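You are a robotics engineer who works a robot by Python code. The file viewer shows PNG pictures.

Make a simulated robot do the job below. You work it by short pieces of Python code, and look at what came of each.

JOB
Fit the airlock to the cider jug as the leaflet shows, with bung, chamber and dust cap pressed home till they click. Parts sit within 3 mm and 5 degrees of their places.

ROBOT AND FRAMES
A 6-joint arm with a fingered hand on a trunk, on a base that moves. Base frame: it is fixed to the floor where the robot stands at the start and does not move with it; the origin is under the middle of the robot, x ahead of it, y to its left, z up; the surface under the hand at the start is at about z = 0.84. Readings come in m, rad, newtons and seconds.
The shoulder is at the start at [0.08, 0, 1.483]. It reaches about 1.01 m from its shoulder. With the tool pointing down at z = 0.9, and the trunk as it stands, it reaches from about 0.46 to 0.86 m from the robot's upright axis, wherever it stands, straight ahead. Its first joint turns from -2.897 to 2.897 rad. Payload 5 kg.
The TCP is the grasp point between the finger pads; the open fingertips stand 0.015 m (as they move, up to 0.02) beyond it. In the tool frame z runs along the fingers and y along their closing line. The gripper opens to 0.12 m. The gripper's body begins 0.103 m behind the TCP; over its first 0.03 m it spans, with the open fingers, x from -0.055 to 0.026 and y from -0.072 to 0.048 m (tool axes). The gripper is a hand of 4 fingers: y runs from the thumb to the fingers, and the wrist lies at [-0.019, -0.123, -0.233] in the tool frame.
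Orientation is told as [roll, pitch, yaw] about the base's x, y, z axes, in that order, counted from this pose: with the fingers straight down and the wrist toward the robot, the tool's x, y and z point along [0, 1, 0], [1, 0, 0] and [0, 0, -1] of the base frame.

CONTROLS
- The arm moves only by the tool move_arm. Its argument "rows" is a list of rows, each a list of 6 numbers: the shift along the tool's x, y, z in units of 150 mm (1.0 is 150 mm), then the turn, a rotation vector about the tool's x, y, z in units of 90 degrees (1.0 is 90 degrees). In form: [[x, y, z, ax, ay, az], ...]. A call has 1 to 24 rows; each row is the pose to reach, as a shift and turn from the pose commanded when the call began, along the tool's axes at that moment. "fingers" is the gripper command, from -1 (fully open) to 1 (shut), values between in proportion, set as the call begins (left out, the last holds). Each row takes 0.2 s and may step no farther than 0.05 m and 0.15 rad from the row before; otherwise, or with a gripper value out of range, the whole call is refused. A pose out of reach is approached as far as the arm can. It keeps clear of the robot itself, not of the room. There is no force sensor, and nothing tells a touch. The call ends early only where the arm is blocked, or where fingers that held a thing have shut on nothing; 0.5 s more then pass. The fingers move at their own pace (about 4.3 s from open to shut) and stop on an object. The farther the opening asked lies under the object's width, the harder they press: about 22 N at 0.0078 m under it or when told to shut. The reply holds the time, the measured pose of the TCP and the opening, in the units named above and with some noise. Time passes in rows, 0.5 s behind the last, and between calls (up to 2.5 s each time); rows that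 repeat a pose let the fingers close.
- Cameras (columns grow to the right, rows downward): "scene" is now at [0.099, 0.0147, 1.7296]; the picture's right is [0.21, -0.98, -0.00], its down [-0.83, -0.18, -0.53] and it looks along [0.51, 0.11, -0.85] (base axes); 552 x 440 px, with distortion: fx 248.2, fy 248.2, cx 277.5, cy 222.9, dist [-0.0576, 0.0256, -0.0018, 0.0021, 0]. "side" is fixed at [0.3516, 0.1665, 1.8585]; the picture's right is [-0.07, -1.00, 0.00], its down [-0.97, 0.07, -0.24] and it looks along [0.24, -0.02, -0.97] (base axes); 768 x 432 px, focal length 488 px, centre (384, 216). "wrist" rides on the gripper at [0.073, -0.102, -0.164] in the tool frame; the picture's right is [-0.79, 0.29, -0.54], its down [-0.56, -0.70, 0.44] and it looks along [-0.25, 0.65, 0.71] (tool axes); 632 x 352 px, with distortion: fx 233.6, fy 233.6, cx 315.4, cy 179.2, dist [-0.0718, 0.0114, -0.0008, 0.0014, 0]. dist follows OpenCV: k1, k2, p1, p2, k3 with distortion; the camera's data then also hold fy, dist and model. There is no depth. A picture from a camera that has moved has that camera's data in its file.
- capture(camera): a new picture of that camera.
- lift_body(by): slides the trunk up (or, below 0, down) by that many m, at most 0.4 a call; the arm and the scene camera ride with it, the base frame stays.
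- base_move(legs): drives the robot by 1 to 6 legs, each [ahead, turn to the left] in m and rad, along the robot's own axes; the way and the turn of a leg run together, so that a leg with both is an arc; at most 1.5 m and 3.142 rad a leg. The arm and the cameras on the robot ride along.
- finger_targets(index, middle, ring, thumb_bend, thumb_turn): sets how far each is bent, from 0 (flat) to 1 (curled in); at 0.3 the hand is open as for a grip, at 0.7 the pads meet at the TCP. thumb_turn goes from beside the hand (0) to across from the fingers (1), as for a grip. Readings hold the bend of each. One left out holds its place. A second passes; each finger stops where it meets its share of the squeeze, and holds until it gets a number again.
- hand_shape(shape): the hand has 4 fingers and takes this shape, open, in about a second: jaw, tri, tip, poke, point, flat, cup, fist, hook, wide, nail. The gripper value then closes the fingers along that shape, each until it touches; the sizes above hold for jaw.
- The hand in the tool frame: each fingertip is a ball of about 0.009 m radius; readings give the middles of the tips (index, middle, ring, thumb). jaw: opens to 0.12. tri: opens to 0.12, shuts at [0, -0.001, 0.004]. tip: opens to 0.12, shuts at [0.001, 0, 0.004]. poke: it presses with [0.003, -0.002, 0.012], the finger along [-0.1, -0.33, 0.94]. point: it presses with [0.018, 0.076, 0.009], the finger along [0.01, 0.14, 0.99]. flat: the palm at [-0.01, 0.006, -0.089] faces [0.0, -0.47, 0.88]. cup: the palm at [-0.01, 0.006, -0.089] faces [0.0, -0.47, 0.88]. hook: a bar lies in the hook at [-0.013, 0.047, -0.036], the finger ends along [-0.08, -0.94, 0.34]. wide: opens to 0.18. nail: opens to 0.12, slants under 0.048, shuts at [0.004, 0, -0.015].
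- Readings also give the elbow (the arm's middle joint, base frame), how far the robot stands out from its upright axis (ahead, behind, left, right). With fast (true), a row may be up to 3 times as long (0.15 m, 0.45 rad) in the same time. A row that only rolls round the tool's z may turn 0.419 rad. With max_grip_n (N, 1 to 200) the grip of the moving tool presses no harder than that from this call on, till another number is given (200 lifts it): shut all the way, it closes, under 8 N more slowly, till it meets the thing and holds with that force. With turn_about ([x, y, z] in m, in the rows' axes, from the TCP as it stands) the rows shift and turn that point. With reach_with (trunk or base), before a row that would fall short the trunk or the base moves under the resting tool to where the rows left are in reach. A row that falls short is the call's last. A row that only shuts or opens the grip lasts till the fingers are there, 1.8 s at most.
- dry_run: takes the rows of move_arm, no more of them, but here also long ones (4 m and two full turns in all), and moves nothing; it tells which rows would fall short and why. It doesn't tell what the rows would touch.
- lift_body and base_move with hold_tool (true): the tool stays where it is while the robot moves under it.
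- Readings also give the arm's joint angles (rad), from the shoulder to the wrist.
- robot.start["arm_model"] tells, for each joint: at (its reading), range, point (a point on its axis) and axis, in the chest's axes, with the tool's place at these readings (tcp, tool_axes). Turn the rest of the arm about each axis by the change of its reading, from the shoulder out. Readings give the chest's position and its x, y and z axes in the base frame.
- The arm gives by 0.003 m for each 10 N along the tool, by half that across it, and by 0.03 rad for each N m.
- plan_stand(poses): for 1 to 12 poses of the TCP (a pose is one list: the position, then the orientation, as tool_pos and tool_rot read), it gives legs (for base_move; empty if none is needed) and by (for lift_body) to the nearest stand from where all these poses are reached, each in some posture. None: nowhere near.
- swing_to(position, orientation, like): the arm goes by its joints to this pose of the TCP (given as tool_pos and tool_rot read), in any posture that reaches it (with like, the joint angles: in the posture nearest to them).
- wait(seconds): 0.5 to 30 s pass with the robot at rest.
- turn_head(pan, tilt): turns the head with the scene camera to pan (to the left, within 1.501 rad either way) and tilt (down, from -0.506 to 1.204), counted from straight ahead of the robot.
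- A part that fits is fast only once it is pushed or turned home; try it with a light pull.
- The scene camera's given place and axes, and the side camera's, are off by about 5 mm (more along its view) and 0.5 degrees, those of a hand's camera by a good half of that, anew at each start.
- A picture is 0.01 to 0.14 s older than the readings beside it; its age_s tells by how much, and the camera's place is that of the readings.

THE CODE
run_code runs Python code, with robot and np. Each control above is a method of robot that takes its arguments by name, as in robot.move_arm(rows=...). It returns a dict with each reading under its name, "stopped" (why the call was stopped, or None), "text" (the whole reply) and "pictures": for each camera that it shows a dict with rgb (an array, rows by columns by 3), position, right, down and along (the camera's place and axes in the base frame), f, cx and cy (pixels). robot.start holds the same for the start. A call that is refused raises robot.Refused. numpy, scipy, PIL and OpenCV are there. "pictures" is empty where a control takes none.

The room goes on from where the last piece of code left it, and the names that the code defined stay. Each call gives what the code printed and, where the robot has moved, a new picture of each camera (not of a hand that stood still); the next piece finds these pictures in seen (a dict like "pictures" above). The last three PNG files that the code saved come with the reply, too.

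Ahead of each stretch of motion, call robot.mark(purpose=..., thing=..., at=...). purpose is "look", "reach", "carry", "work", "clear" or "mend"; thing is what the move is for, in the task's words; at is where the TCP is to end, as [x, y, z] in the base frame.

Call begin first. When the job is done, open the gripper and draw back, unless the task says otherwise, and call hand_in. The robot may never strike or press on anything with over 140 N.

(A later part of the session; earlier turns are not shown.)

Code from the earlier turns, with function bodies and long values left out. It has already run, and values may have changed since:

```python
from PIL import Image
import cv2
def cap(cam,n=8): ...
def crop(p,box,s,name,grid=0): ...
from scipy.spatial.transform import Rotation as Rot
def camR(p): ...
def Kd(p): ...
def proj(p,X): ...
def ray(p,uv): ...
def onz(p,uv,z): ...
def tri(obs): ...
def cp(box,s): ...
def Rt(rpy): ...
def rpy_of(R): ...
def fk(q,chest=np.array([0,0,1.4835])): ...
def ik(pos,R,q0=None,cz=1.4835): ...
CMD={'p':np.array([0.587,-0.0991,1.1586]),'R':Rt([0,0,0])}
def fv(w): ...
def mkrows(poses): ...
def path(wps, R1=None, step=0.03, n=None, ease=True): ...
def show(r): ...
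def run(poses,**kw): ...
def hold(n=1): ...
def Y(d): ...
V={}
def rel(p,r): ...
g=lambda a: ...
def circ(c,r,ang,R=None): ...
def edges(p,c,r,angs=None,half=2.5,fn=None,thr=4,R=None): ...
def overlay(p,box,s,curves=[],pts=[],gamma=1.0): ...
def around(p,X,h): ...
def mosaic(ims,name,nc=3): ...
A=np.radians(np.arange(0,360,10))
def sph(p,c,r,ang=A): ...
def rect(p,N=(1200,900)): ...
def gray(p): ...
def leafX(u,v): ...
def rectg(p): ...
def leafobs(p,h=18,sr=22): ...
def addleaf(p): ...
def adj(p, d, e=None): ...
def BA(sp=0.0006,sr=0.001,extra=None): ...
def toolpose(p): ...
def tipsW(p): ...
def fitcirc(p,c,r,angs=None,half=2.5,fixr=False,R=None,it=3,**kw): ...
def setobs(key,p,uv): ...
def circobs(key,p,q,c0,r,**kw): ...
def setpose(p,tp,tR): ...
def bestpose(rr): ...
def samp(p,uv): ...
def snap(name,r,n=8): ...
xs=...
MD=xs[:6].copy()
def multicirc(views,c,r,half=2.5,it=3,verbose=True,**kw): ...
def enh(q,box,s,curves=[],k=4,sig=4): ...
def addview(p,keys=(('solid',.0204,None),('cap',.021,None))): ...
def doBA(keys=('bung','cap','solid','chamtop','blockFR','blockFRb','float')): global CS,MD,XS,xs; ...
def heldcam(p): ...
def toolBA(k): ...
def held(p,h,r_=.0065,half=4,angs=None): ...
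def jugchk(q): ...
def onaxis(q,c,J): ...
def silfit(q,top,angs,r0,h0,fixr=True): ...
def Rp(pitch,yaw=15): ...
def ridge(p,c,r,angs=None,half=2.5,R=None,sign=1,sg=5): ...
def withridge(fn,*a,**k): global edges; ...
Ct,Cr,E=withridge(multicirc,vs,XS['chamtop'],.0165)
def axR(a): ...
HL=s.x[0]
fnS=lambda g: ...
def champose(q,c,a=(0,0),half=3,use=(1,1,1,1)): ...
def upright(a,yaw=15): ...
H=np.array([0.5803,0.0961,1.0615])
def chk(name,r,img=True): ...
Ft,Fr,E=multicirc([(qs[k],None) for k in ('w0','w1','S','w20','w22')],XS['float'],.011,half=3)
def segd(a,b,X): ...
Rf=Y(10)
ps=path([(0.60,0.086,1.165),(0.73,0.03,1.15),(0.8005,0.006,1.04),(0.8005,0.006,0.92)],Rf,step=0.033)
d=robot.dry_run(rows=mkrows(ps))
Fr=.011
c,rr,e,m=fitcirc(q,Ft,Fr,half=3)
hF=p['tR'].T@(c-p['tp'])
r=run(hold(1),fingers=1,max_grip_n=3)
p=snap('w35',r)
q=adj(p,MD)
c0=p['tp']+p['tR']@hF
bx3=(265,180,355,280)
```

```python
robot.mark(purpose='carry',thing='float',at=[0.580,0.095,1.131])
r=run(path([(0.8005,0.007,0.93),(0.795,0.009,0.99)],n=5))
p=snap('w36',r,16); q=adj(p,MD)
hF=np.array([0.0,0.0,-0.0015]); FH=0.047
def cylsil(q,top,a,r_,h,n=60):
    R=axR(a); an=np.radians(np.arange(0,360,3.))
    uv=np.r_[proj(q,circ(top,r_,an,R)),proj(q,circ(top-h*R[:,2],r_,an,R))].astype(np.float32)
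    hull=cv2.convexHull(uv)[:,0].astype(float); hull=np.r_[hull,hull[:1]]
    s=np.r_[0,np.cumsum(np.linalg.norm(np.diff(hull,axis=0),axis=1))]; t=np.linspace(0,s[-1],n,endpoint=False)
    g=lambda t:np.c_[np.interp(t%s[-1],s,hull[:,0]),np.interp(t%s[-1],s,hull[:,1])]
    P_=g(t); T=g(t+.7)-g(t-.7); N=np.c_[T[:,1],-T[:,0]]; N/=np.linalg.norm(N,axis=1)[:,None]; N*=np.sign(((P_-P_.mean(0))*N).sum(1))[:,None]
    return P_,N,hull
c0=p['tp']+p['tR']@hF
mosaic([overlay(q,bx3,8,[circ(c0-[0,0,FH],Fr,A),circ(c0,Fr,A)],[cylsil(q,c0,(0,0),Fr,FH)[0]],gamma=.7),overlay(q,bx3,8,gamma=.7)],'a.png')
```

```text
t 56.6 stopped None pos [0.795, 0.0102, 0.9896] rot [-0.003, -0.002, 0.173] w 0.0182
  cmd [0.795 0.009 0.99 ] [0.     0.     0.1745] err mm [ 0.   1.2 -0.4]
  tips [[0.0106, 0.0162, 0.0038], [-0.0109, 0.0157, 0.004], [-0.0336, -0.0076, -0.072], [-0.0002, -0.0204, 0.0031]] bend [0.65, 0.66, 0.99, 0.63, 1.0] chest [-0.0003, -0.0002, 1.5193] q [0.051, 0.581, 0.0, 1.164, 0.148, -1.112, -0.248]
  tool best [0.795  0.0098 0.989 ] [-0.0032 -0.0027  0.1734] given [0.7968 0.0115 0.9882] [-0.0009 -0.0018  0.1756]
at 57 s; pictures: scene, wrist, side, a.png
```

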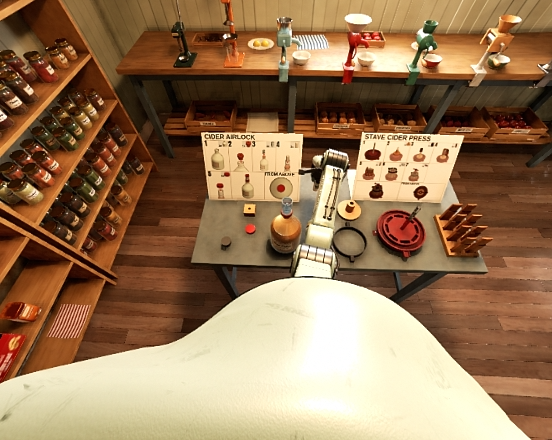

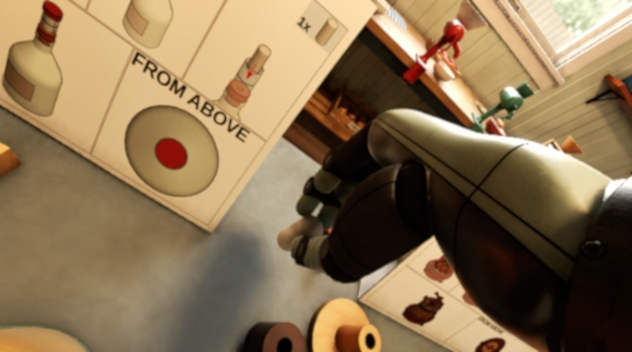

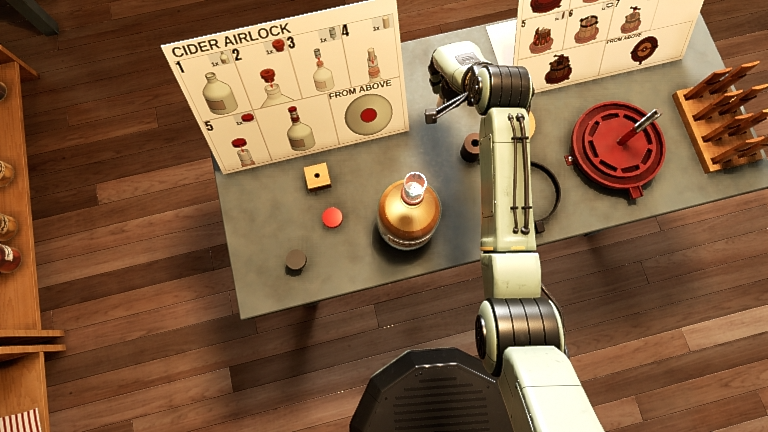

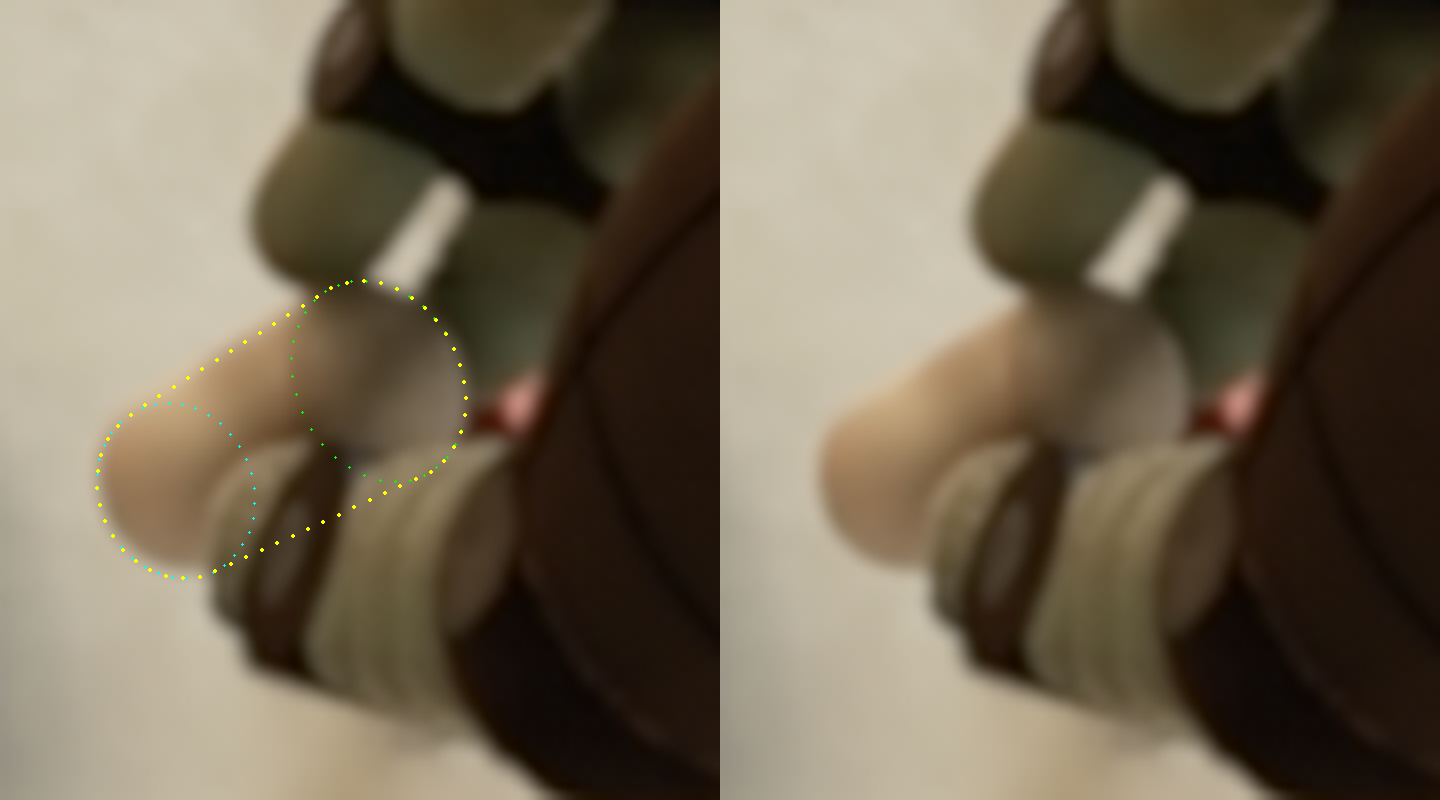

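```python
aF=np.array([-0.006,-0.012,-1.]); aF/=np.linalg.norm(aF); hF=np.array([0.0,-0.0001,-0.0015])
Rf=upright(aF); print(rpy_of(Rf))
CT=np.array([0.5802,0.0956,1.1173])
ps=path([(0.775,0.016,1.10),(0.665,0.061,1.20),(0.580,0.0955,1.197),(0.580,0.0955,1.175)],Rf,step=0.028)
d=robot.dry_run(rows=mkrows(ps)); print(d['text'])
def fchk(name,r,an=np.arange(80,215,6)):
    p=snap(name,r,12); q=adj(p,MD); jc=jugchk(q)
    c,rr,e,m=withridge(fitcirc,q,CT,Cr,angs=an,fixr=True); print('rim',c,m)
    c0=p['tp']+p['tR']@hF; ax=p['tR']@aF; print('float top',c0,'bottom',c0-FH*ax)
    s=cap('side',4); SA=adj(s,xs[6:12]); b=(250,185,350,285)
    mosaic([overlay(q,b,7,[],[cylsil(q,c0,ax[:2],Fr,FH)[0],e],gamma=.7),overlay(q,b,7,gamma=.7),overlay(SA,around(SA,CT,35),10,[],[cylsil(SA,c0,ax[:2],Fr,FH,30)[0]],gamma=.8),overlay(SA,around(SA,CT,35),10,gamma=.8)],'a.png',2)
    return p,q,c,c0
if 'every row' in d['text']:
    r=run(ps); p,q,c,c0=fchk('w37',r)
```

```text
[-0.006   0.012   0.2618]
every row is in reach
fingertips at the last pose, as now bent (base frame): [[0.592, 0.11, 1.17], [0.598, 0.089, 1.17], [0.582, 0.062, 1.246], [0.56, 0.09, 1.171]]
t 59.6 stopped None pos [0.5805, 0.0951, 1.1751] rot [-0.01, 0.011, 0.259] w 0.0185
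  cmd [0.58   0.0955 1.175 ] [-0.006   0.012   0.2618] err mm [ 0.5 -0.4  0.1]
  tips [[0.0119, 0.0169, 0.0041], [-0.0109, 0.0157, 0.004], [-0.0336, -0.0076, -0.072], [0.0015, -0.0199, 0.0026]] bend [0.65, 0.66, 0.99, 0.63, 1.0] chest [-0.0, -0.0006, 1.5193] q [-0.12, 0.332, 0.0, 2.222, 0.079, -1.922, -0.089]
  tool best [0.5797 0.0946 1.1746] [-0.0095  0.011   0.2582] given [0.5802 0.0951 1.1754] [-0.0078  0.0114  0.2589]
jug [0.5801 0.0947 0.9691] 0.26
rim [0.5811 0.096  1.1173] 0.10071195959629117
float top [0.5797 0.0946 1.1761] bottom [0.5797 0.0945 1.1291]
at 60 s; pictures: scene, wrist, side, a.png
```

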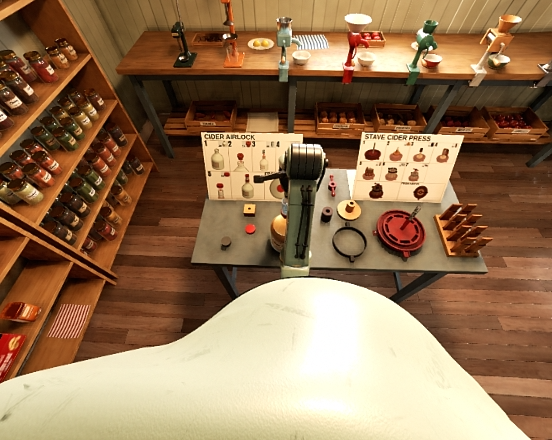

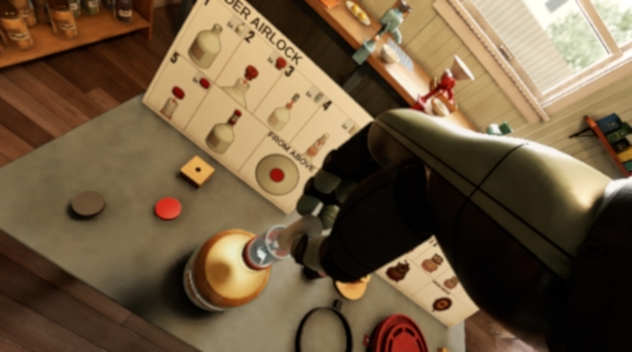

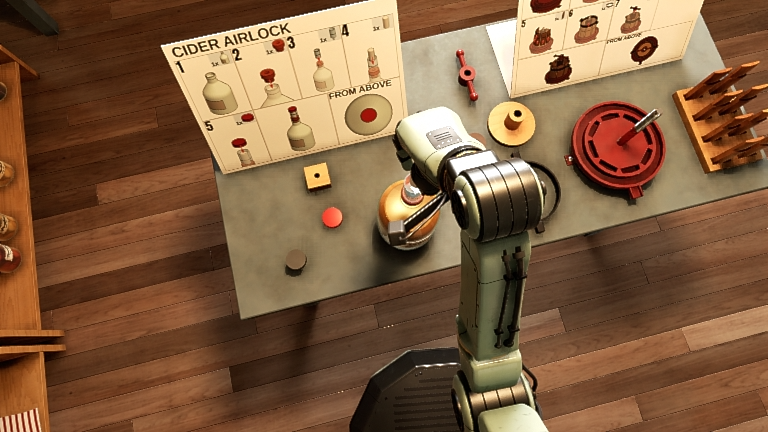

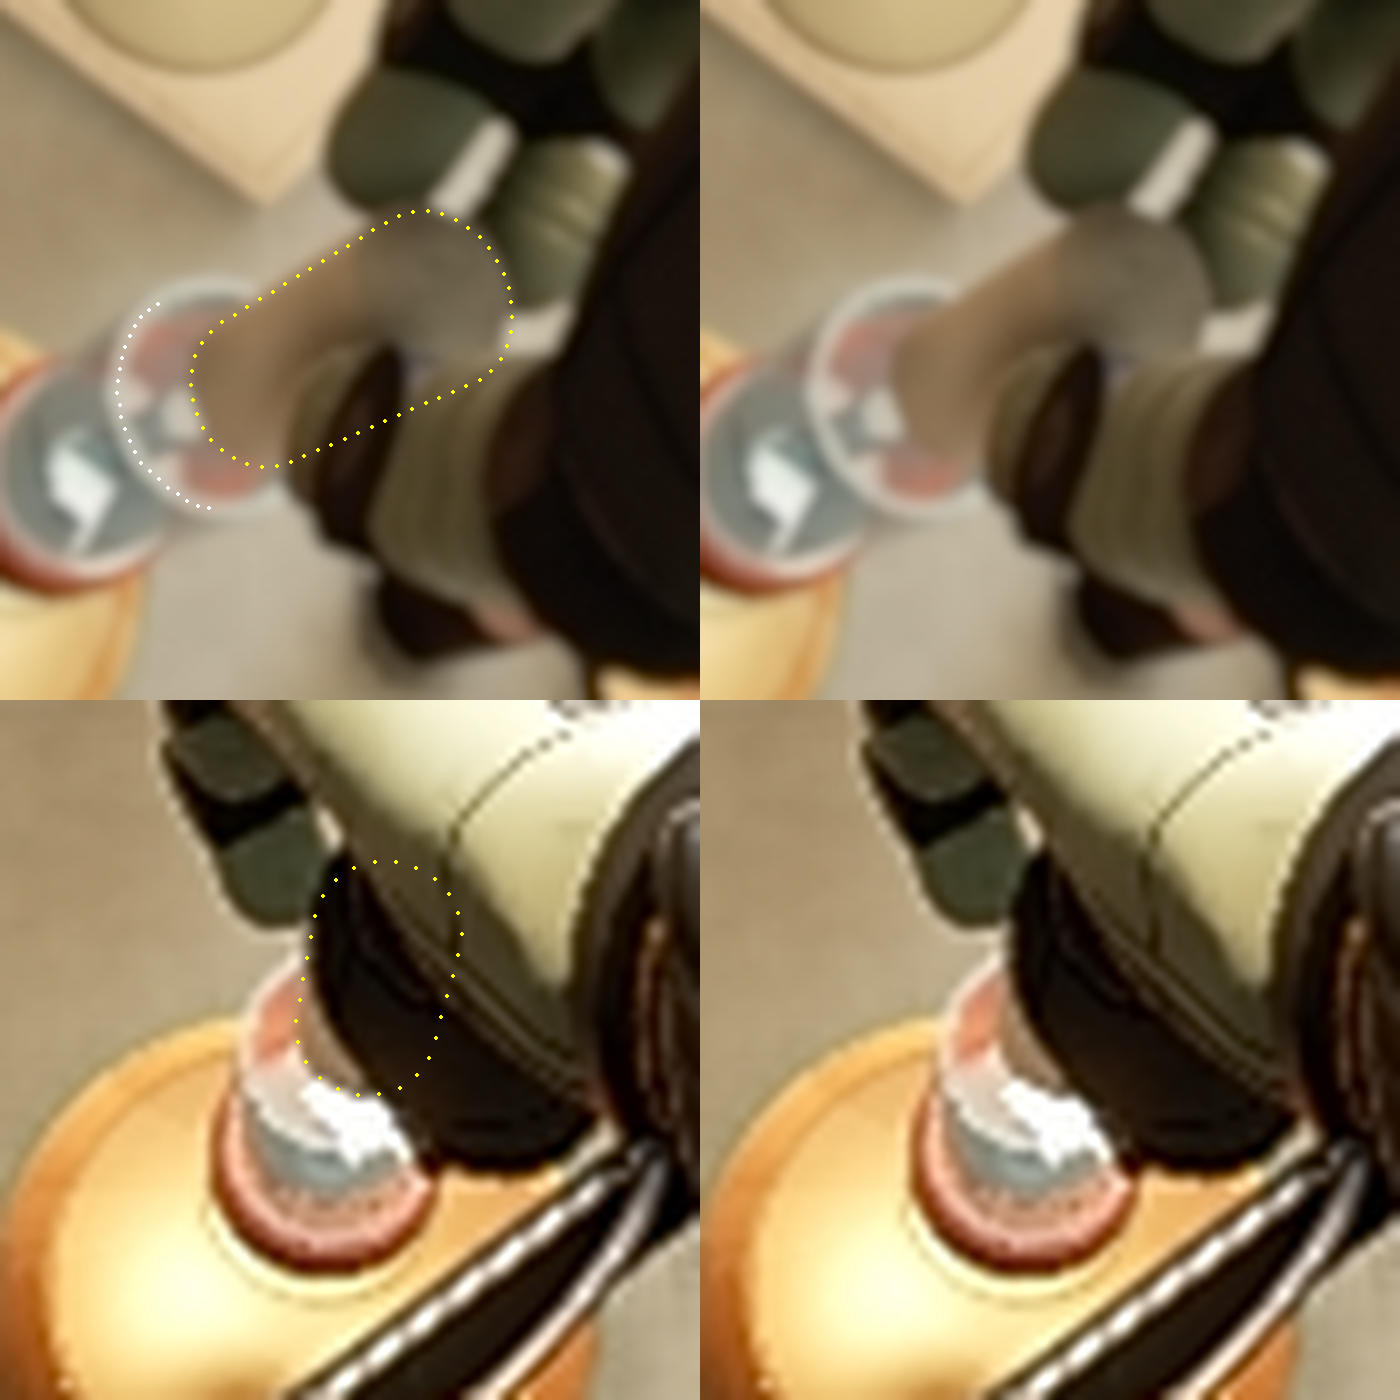

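```python
r=run(path([(0.5806,0.0962,1.165),(0.5806,0.0962,1.1325)],n=6))
p,q,c,c0=fchk('w38',r,np.arange(85,175,5))
```

```text
t 61.3 stopped None pos [0.5815, 0.0955, 1.1323] rot [-0.01, 0.011, 0.259] w 0.0156
  cmd [0.5806 0.0962 1.1325] [-0.006   0.012   0.2618] err mm [ 0.9 -0.7 -0.2]
  tips [[0.0101, 0.0159, 0.0055], [-0.0103, 0.0163, 0.0052], [-0.0336, -0.0076, -0.072], [0.0001, -0.0192, 0.0038]] bend [0.65, 0.65, 0.99, 0.64, 1.0] chest [-0.0003, -0.0003, 1.5193] q [-0.124, 0.253, 0.0, 2.169, 0.075, -1.792, -0.098]
  tool best [0.5812 0.0959 1.1313] [-0.0093  0.0119  0.2592] given [0.5817 0.0968 1.13  ] [-0.0071  0.0136  0.2609]
jug [0.5796 0.0951 0.9691] 0.14
rim [0.5802 0.0961 1.1173] 0.044019916171752355
float top [0.5811 0.0959 1.1328] bottom [0.5811 0.0957 1.0858]
at 61 s; pictures: scene, wrist, side, a.png
```

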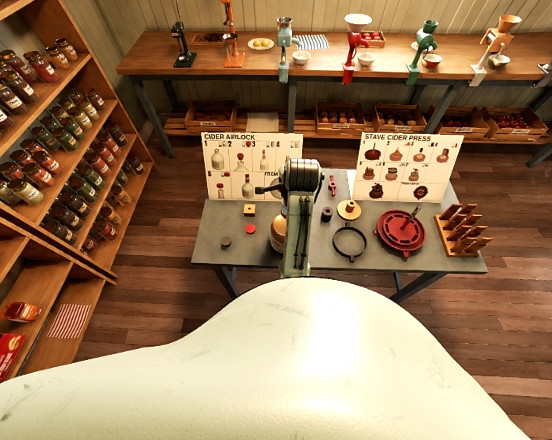

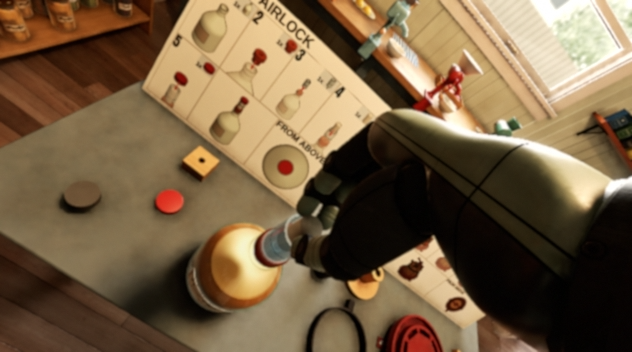

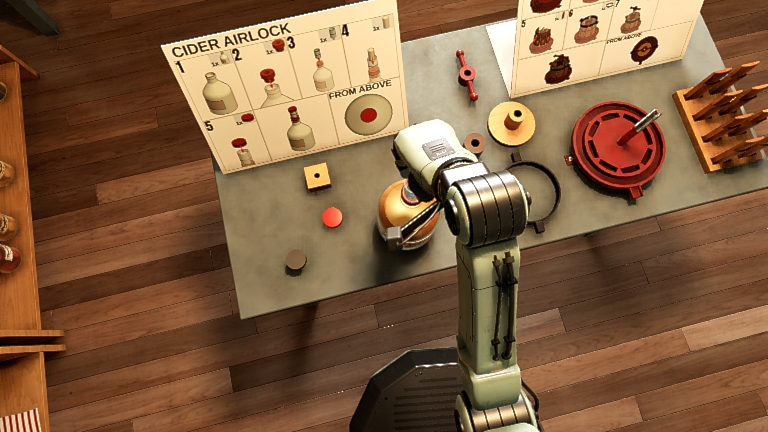

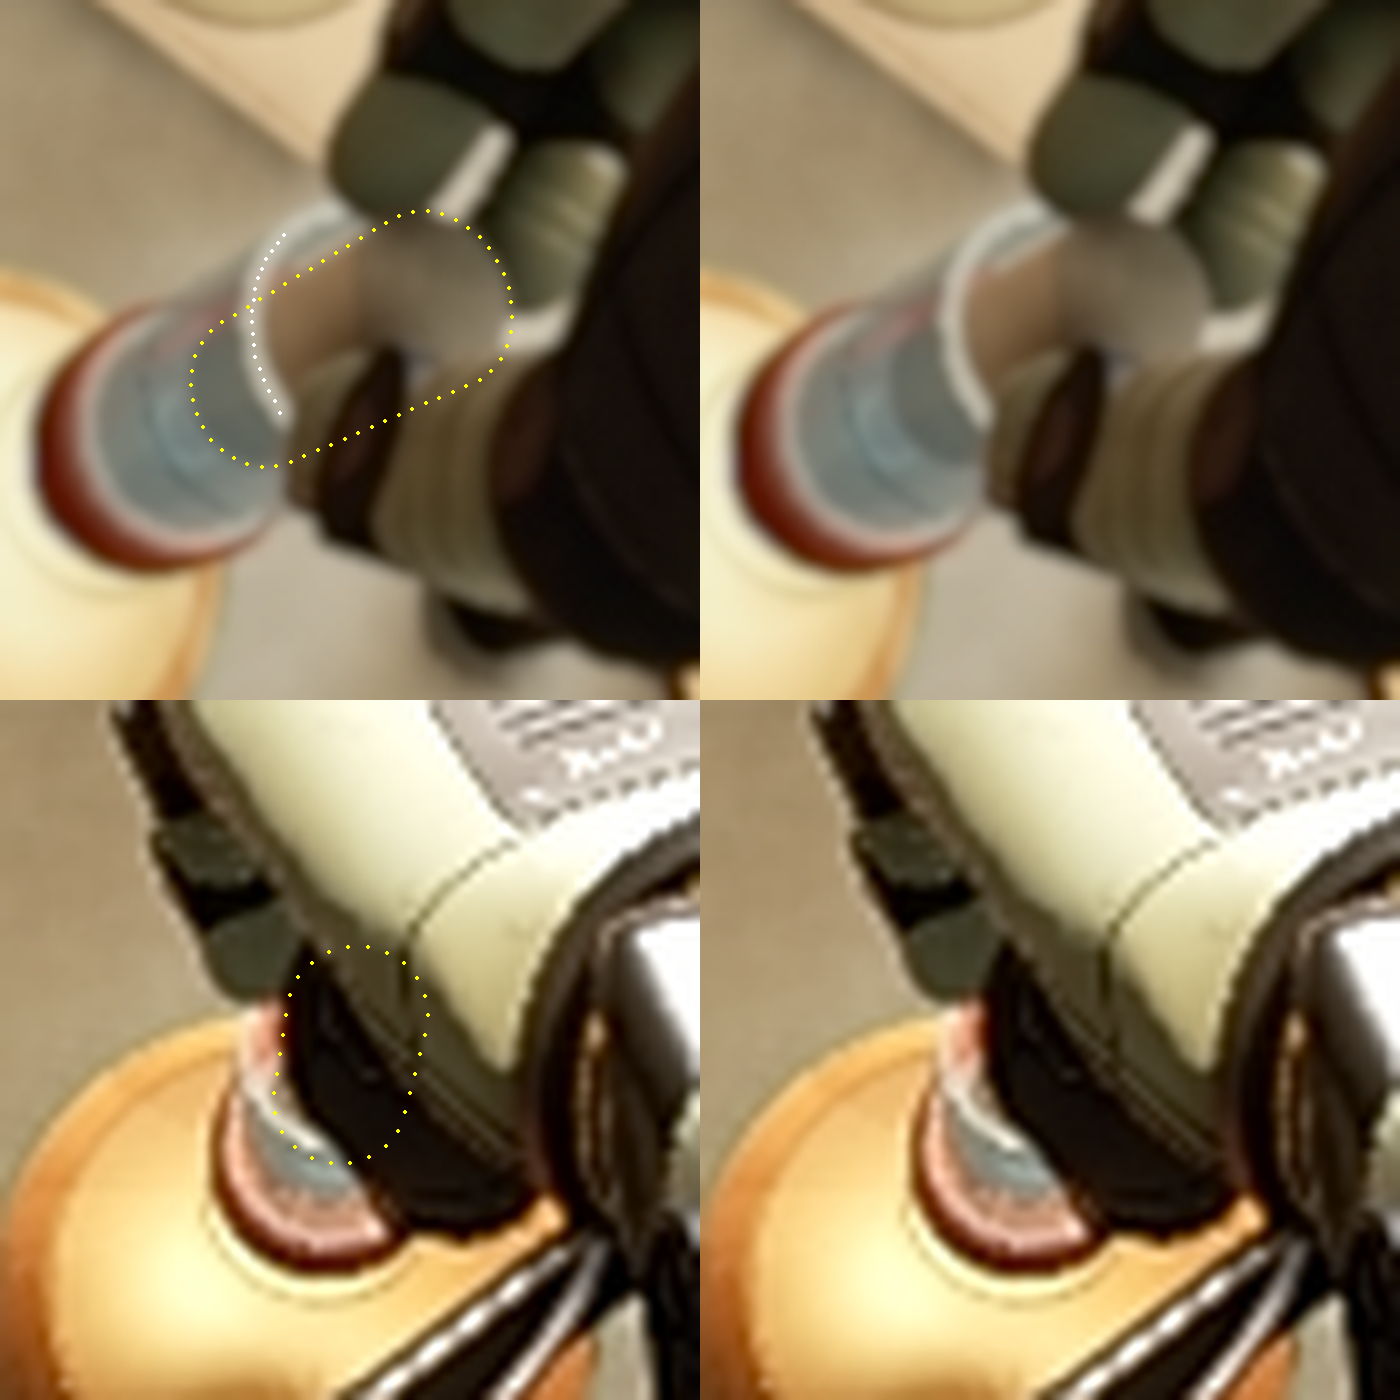

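```python
robot.mark(purpose='clear',thing='float',at=[0.581,0.096,1.132])
r=run(hold(1),fingers=fv(0.034))
p=snap('w39',r,12); q=adj(p,MD); jc=jugchk(q)
c,rr,e,m=withridge(fitcirc,q,CT,Cr,angs=np.arange(-30,180,6),fixr=True); print('rim',c,m)
b=(250,185,350,285); c0=np.r_[c[:2],1.1115]
mosaic([overlay(q,b,7,[],[cylsil(q,c0,(0,0),Fr,FH)[0],e],gamma=.7),overlay(q,b,7,gamma=.7)],'a.png',2)
```

```text
t 62.8 stopped None pos [0.5814, 0.0956, 1.1324] rot [-0.008, 0.011, 0.259] w 0.0327
  cmd [0.5806 0.0962 1.1325] [-0.006   0.012   0.2618] err mm [ 0.8 -0.6 -0.1]
  tips [[0.0112, 0.0241, 0.005], [-0.0102, 0.0262, 0.0051], [-0.0328, -0.0074, -0.0664], [0.0006, -0.0282, 0.0033]] bend [0.59, 0.58, 0.95, 0.59, 1.0] chest [-0.0003, -0.0003, 1.5193] q [-0.124, 0.253, 0.0, 2.169, 0.075, -1.792, -0.098]
  tool best [0.5811 0.0959 1.1314] [-0.0083  0.0119  0.2592] given [0.5816 0.0968 1.1301] [-0.0071  0.0131  0.2608]
jug [0.5795 0.0954 0.9691] 0.18
rim [0.5802 0.096  1.1173] 0.10175286499402095
at 63 s; pictures: scene, wrist, side, a.png
```

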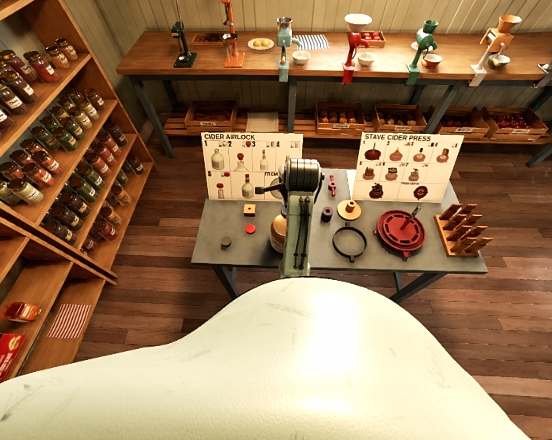

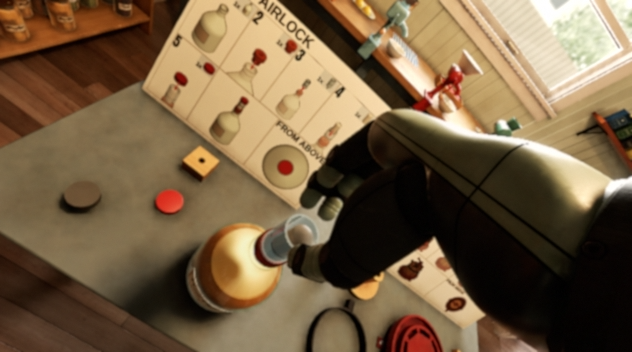

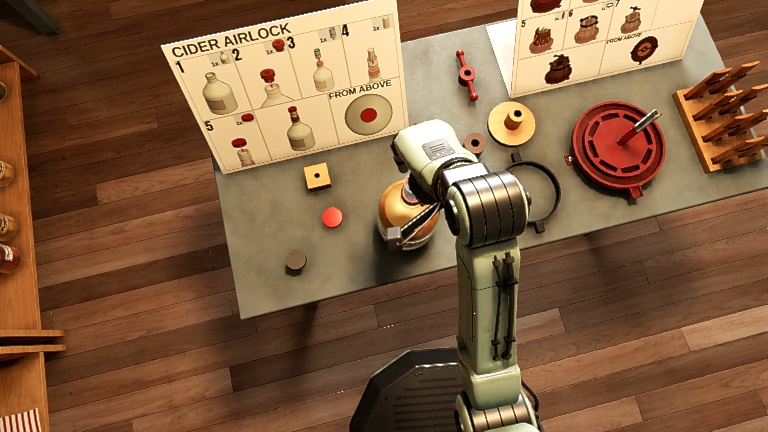

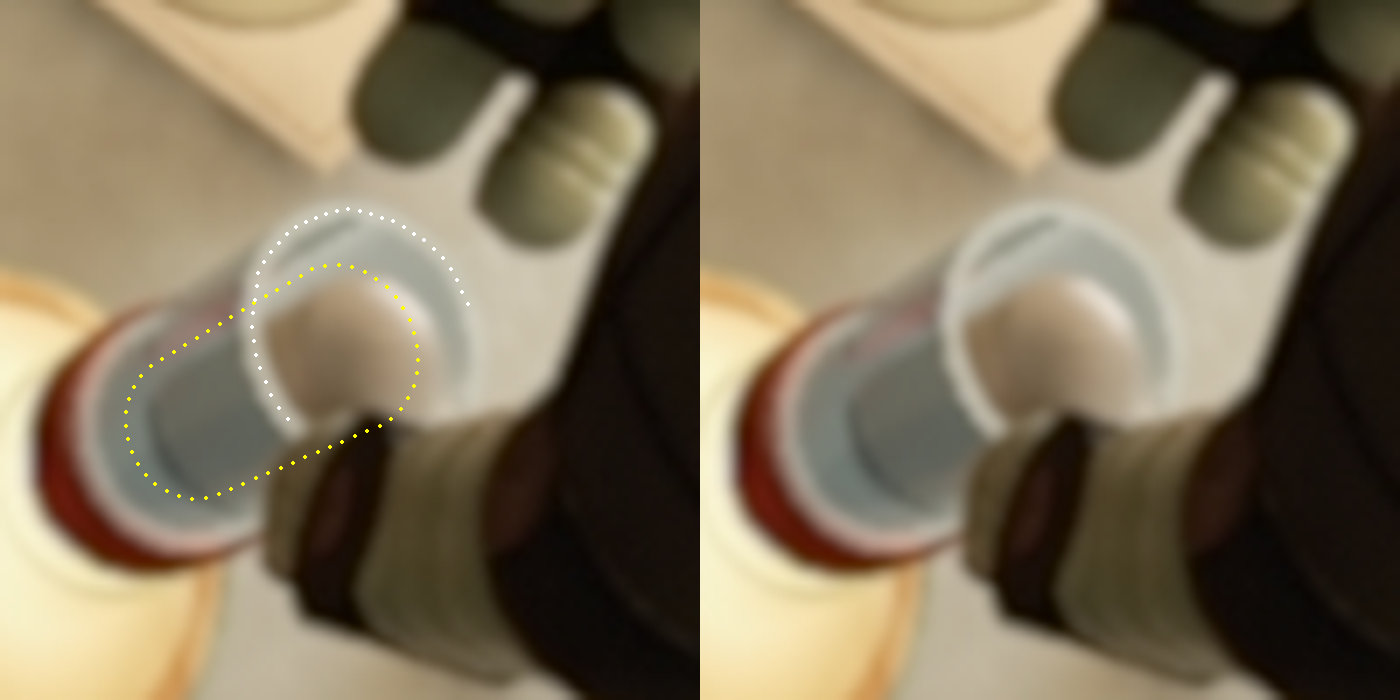

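```python
old=V['w39']; p=snap('w39',r,24); q=adj(p,MD); print(np.abs(old['f32']-p['f32'])[210:260,265:320].mean())
c,rr,e,m=withridge(fitcirc,q,CT,Cr,angs=np.arange(-60,180,6),fixr=True); print('rim',c,m)
ft,_,e1,m=fitcirc(q,[0.5810,0.0925,1.1115],Fr,angs=np.arange(-50,80,6),fixr=True,half=2); print('top',ft,ft[:2]-c[:2],m)
fb,_,e2,m=fitcirc(q,[0.5815,0.0925,1.0645],Fr,angs=np.arange(80,230,6),fixr=True,half=2); print('bot',fb,fb[:2]-c[:2],m)
b=(255,205,325,275)
mosaic([overlay(q,b,10,[circ(ft,Fr,A),circ(fb,Fr,A),circ(c-[0,0,HL],.0177,A)],[e1,e2,e],gamma=.8),enh(q,b,10,k=3,sig=3)],'a.png',2)
im=Image.fromarray(rect(V['w21'])).crop((80,630,260,900)).resize((720,1080),Image.LANCZOS)
im2=Image.fromarray(rect(V['w36'])).crop((940,230,1120,500)).resize((720,1080),Image.LANCZOS)
mosaic([im,im2],'b.png')
```

```text
tool best [0.5811 0.0959 1.1314] [-0.0083  0.0119  0.2592] given [0.5816 0.0968 1.1301] [-0.0071  0.0131  0.2608]
0.8985050505050505
rim [0.5802 0.096  1.1173] 0.09617695818131544
top [0.5821 0.0925 1.1115] [ 0.0019 -0.0035] 0.09514283203027313
bot [0.5819 0.0929 1.0645] [ 0.0017 -0.0031] 0.18800652740951113
at 63 s; pictures: a.png, b.png
```

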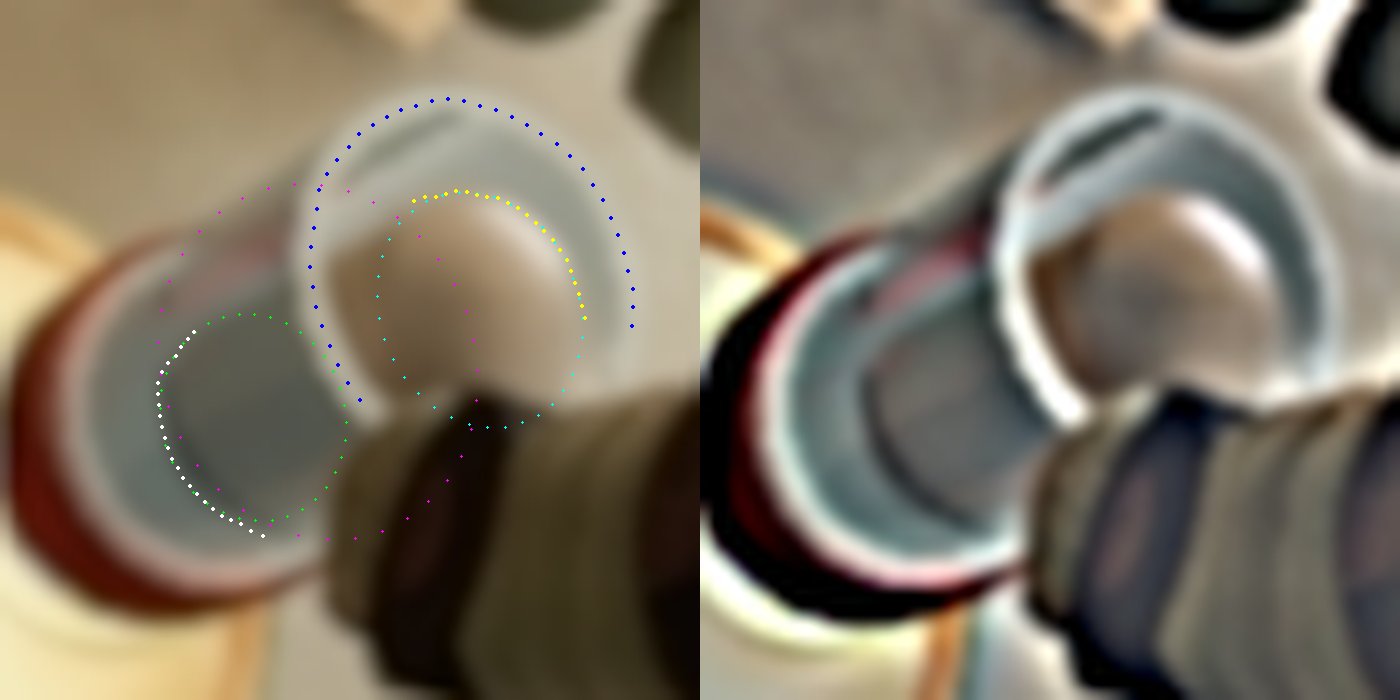

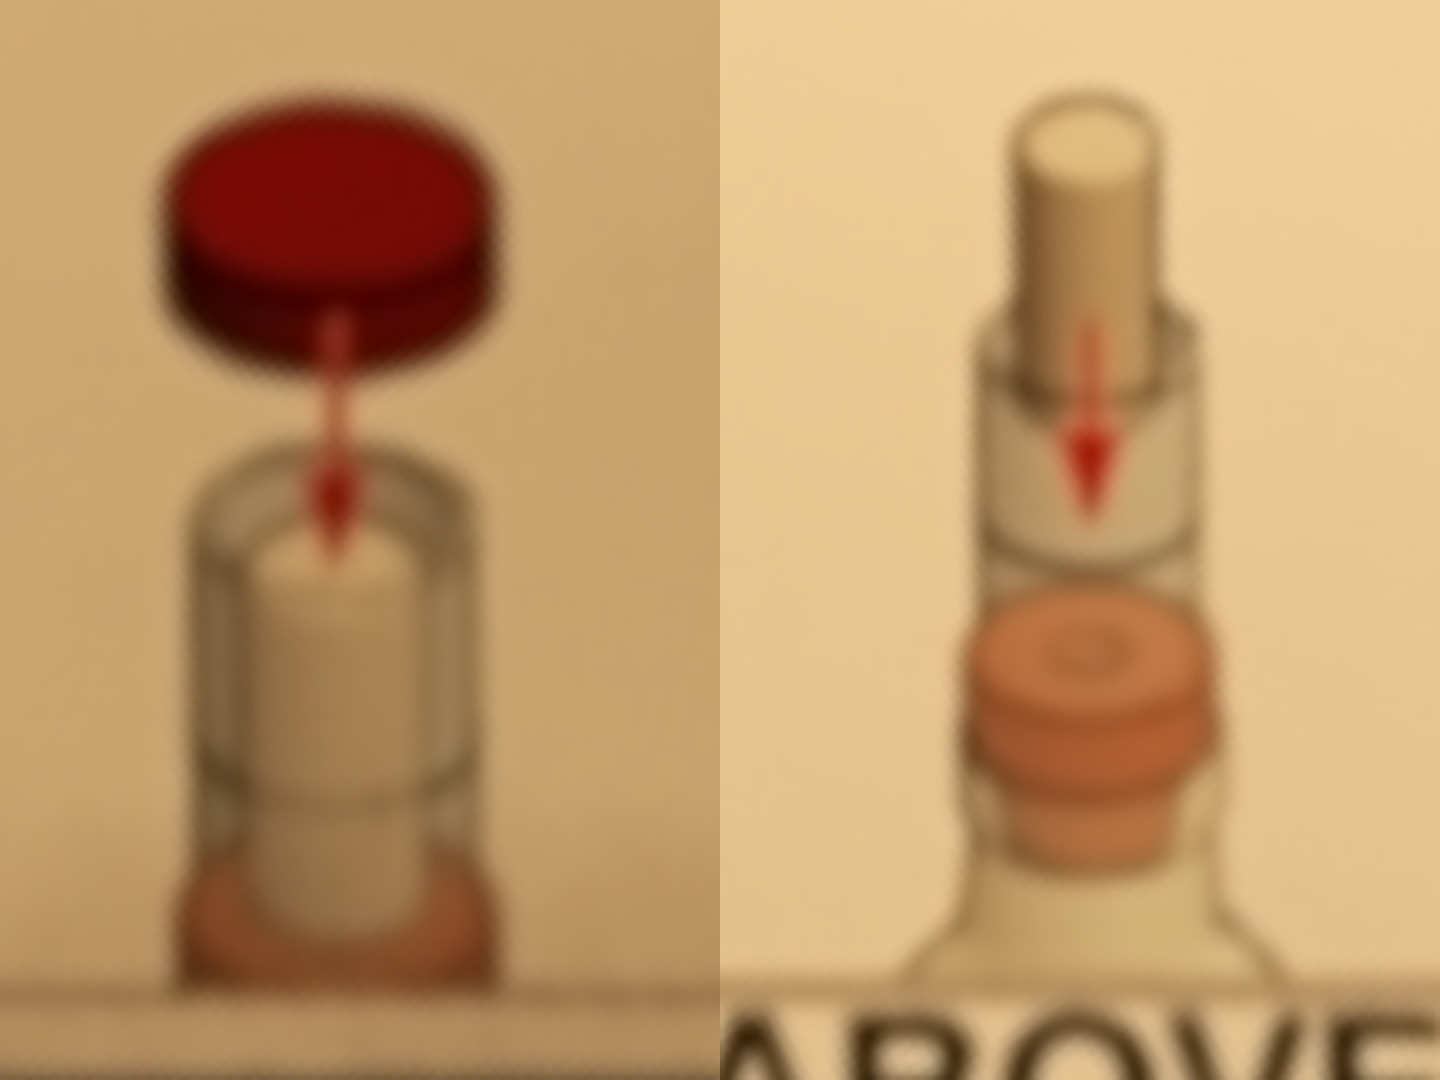

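```python
robot.mark(purpose='mend',thing='float',at=[0.583,0.091,1.123])
ps=path([(0.5806,0.0962,1.146),(0.583,0.092,1.15)],n=2)
Ra=Y(38); rv=Rot.from_matrix(CMD['R'].T@Ra).as_rotvec()
ps=[(np.array(a),CMD['R']@Rot.from_rotvec(rv*u).as_matrix()) for a,u in [((0.5806,0.0962,1.139),0.05),((0.581,0.0955,1.145),.3),((0.582,0.094,1.148),.6),((0.583,0.0925,1.149),.85),((0.5835,0.0915,1.149),1)]]
r=run(ps)
p=snap('w40',r,16); q=adj(p,MD)
S5=cap('side',12); SA=adj(S5,xs[6:12])
c,rr,e,m=withridge(fitcirc,q,CT,Cr,angs=np.arange(-40,200,6),fixr=True); print('rim',c,m)
b=around(q,CT-[0,0,.02],38); f0=np.r_[c[:2]+[.0024,-.0036],1.1105]; f1=np.r_[CT[:2]+[.0024,-.0036],1.1105]
mosaic([overlay(q,b,9,[circ(f0,Fr,A),circ(f0-[0,0,FH],Fr,A)],[e],gamma=.8),enh(q,b,9,k=3,sig=3),overlay(SA,around(SA,CT,22),15,[circ(f1,Fr,A),circ(CT,Cr,A)]),overlay(SA,around(SA,CT,22),15)],'a.png',2)
```

```text
t 64.2 stopped None pos [0.5839, 0.0908, 1.1478] rot [-0.002, 0.0, 0.661] w 0.0326
  cmd [0.5835 0.0915 1.149 ] [0.     0.     0.6632] err mm [ 0.4 -0.7 -1.2]
  tips [[0.0112, 0.0241, 0.005], [-0.0102, 0.0262, 0.0051], [-0.0328, -0.0074, -0.0664], [0.0006, -0.0282, 0.0033]] bend [0.59, 0.58, 0.95, 0.59, 1.0] chest [-0.0002, -0.0005, 1.5193] q [-0.003, 0.328, 0.0, 2.107, 0.393, -1.873, -0.433]
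  tool best [0.5836 0.0911 1.1472] [-0.0031  0.0003  0.6614] given [0.5838 0.0912 1.1471] [-0.0031 -0.0006  0.662 ]
rim [0.5793 0.0957 1.1173] 0.0988942160385052
at 64 s; pictures: scene, wrist, side, a.png
```

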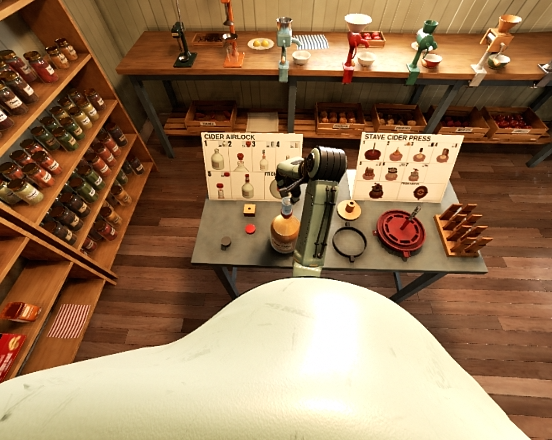

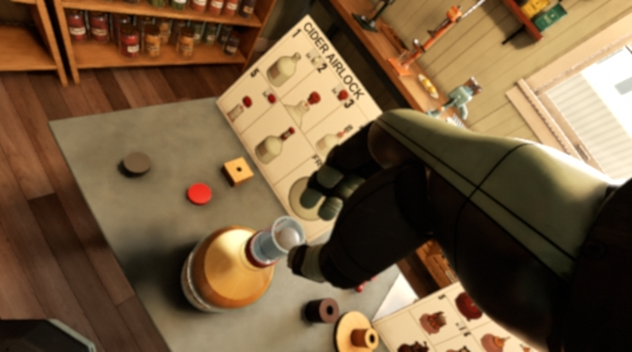

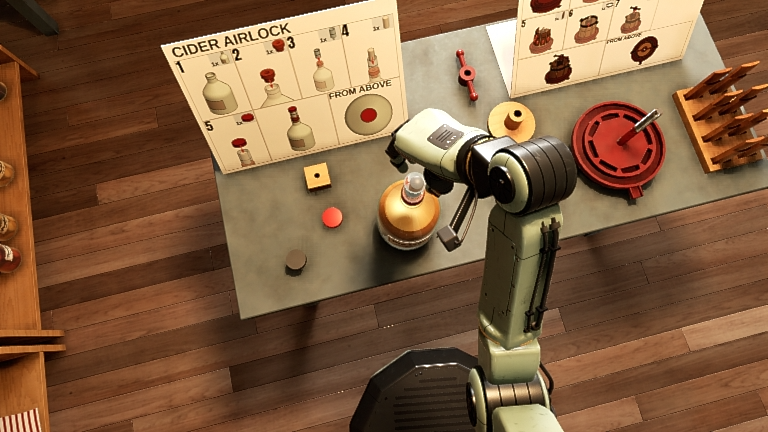

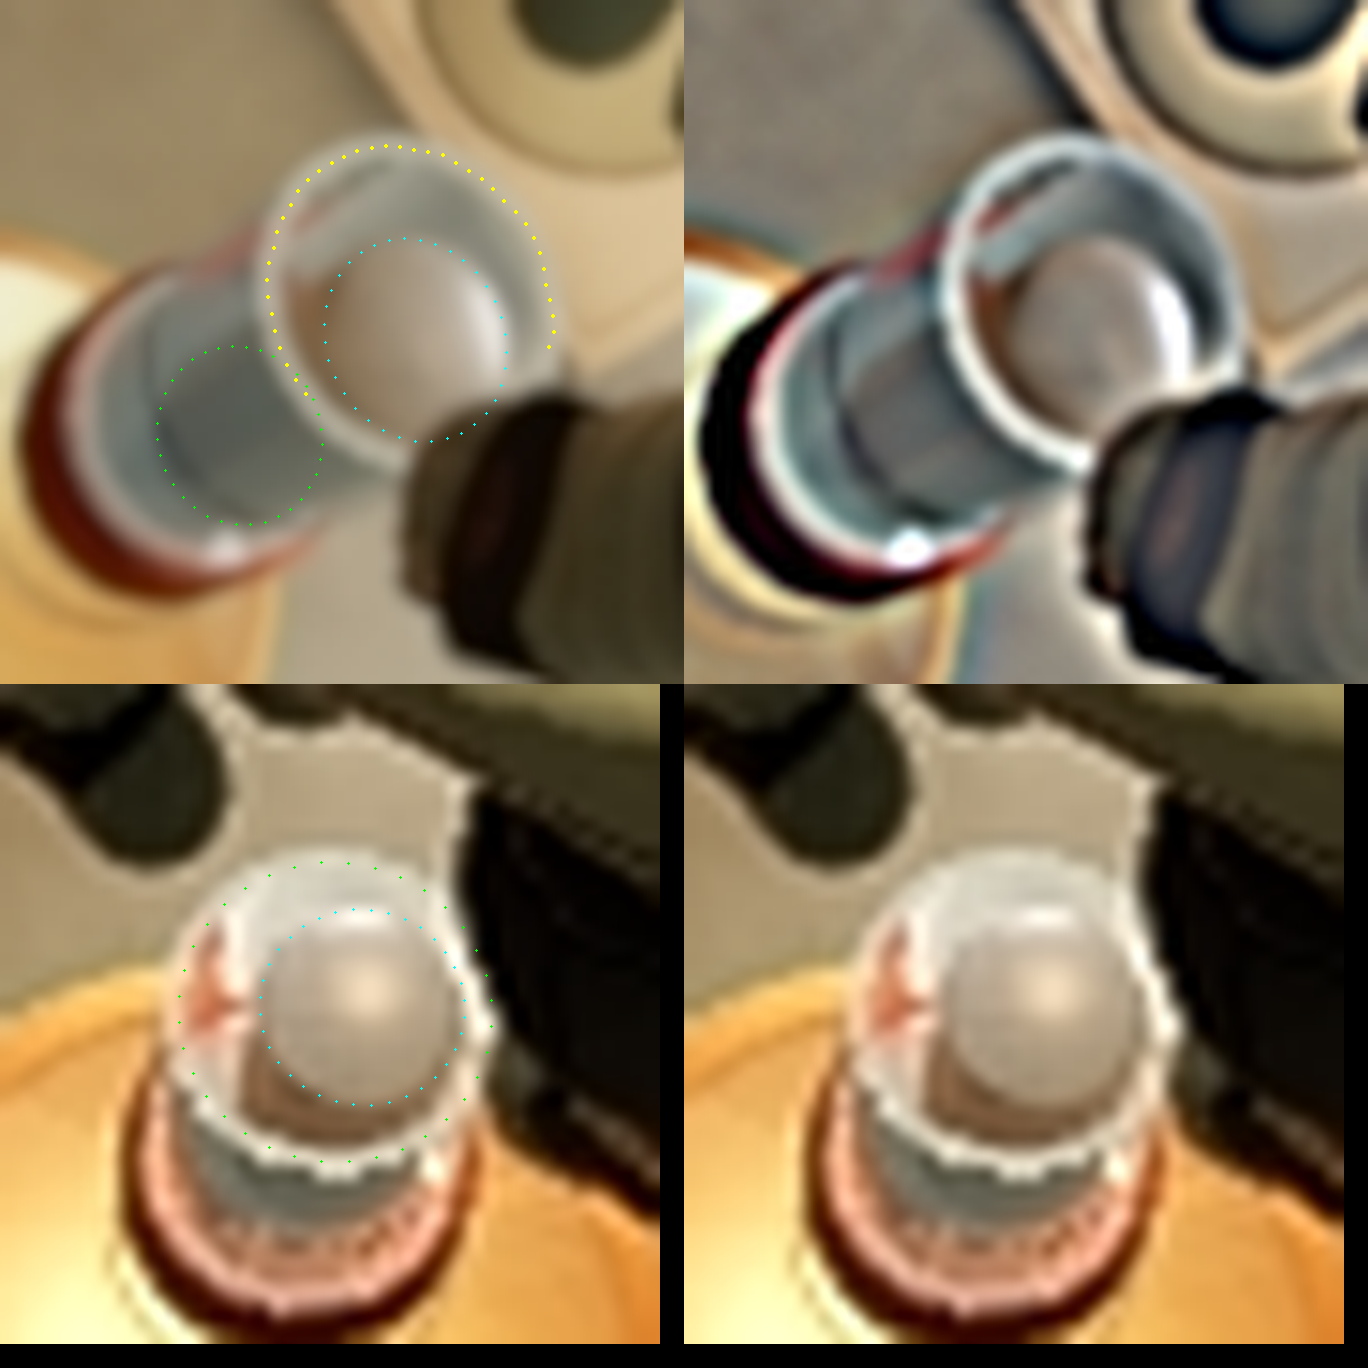

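```python
r=robot.hand_shape(shape='poke'); show(r)
p=snap('w41',r,16); q=adj(p,MD)
c,rr,e,m=withridge(fitcirc,q,CT,Cr,angs=np.arange(-40,200,6),fixr=True); print('rim',c,m)
print(tipsW(p))
b=(240,170,360,290)
mosaic([overlay(q,b,6,[sph(q,t,.009) for t in tipsW(p)[[0]]],[e],gamma=.8),overlay(q,b,6,gamma=.8)],'a.png',2)
```

```text
t 65.8 stopped None pos [0.5837, 0.0908, 1.1481] rot [-0.006, 0.0, 0.66] w 0.0
  cmd [0.5835 0.0915 1.149 ] [0.     0.     0.6632] err mm [ 0.2 -0.7 -0.9]
  tips [[0.0026, 0.0061, 0.0051], [-0.0116, -0.0042, -0.0497], [-0.0332, -0.008, -0.0619], [0.0147, -0.001, -0.044]] bend [0.68, 0.9, 0.93, 1.0, 0.92] chest [-0.0004, -0.0004, 1.5193] q [-0.003, 0.328, 0.0, 2.108, 0.391, -1.873, -0.431]
  tool best [0.5836 0.0909 1.1475] [-0.0053  0.0003  0.6594] given [0.5836 0.0913 1.1472] [-0.0035 -0.0009  0.6601]
rim [0.5795 0.0955 1.1173] 0.09194977466184598
[[0.5868 0.0967 1.1424]
 [0.5872 0.0794 1.1973]
 [0.5974 0.06   1.2096]
 [0.5736 0.1021 1.1914]]
at 66 s; pictures: scene, wrist, side, a.png
```

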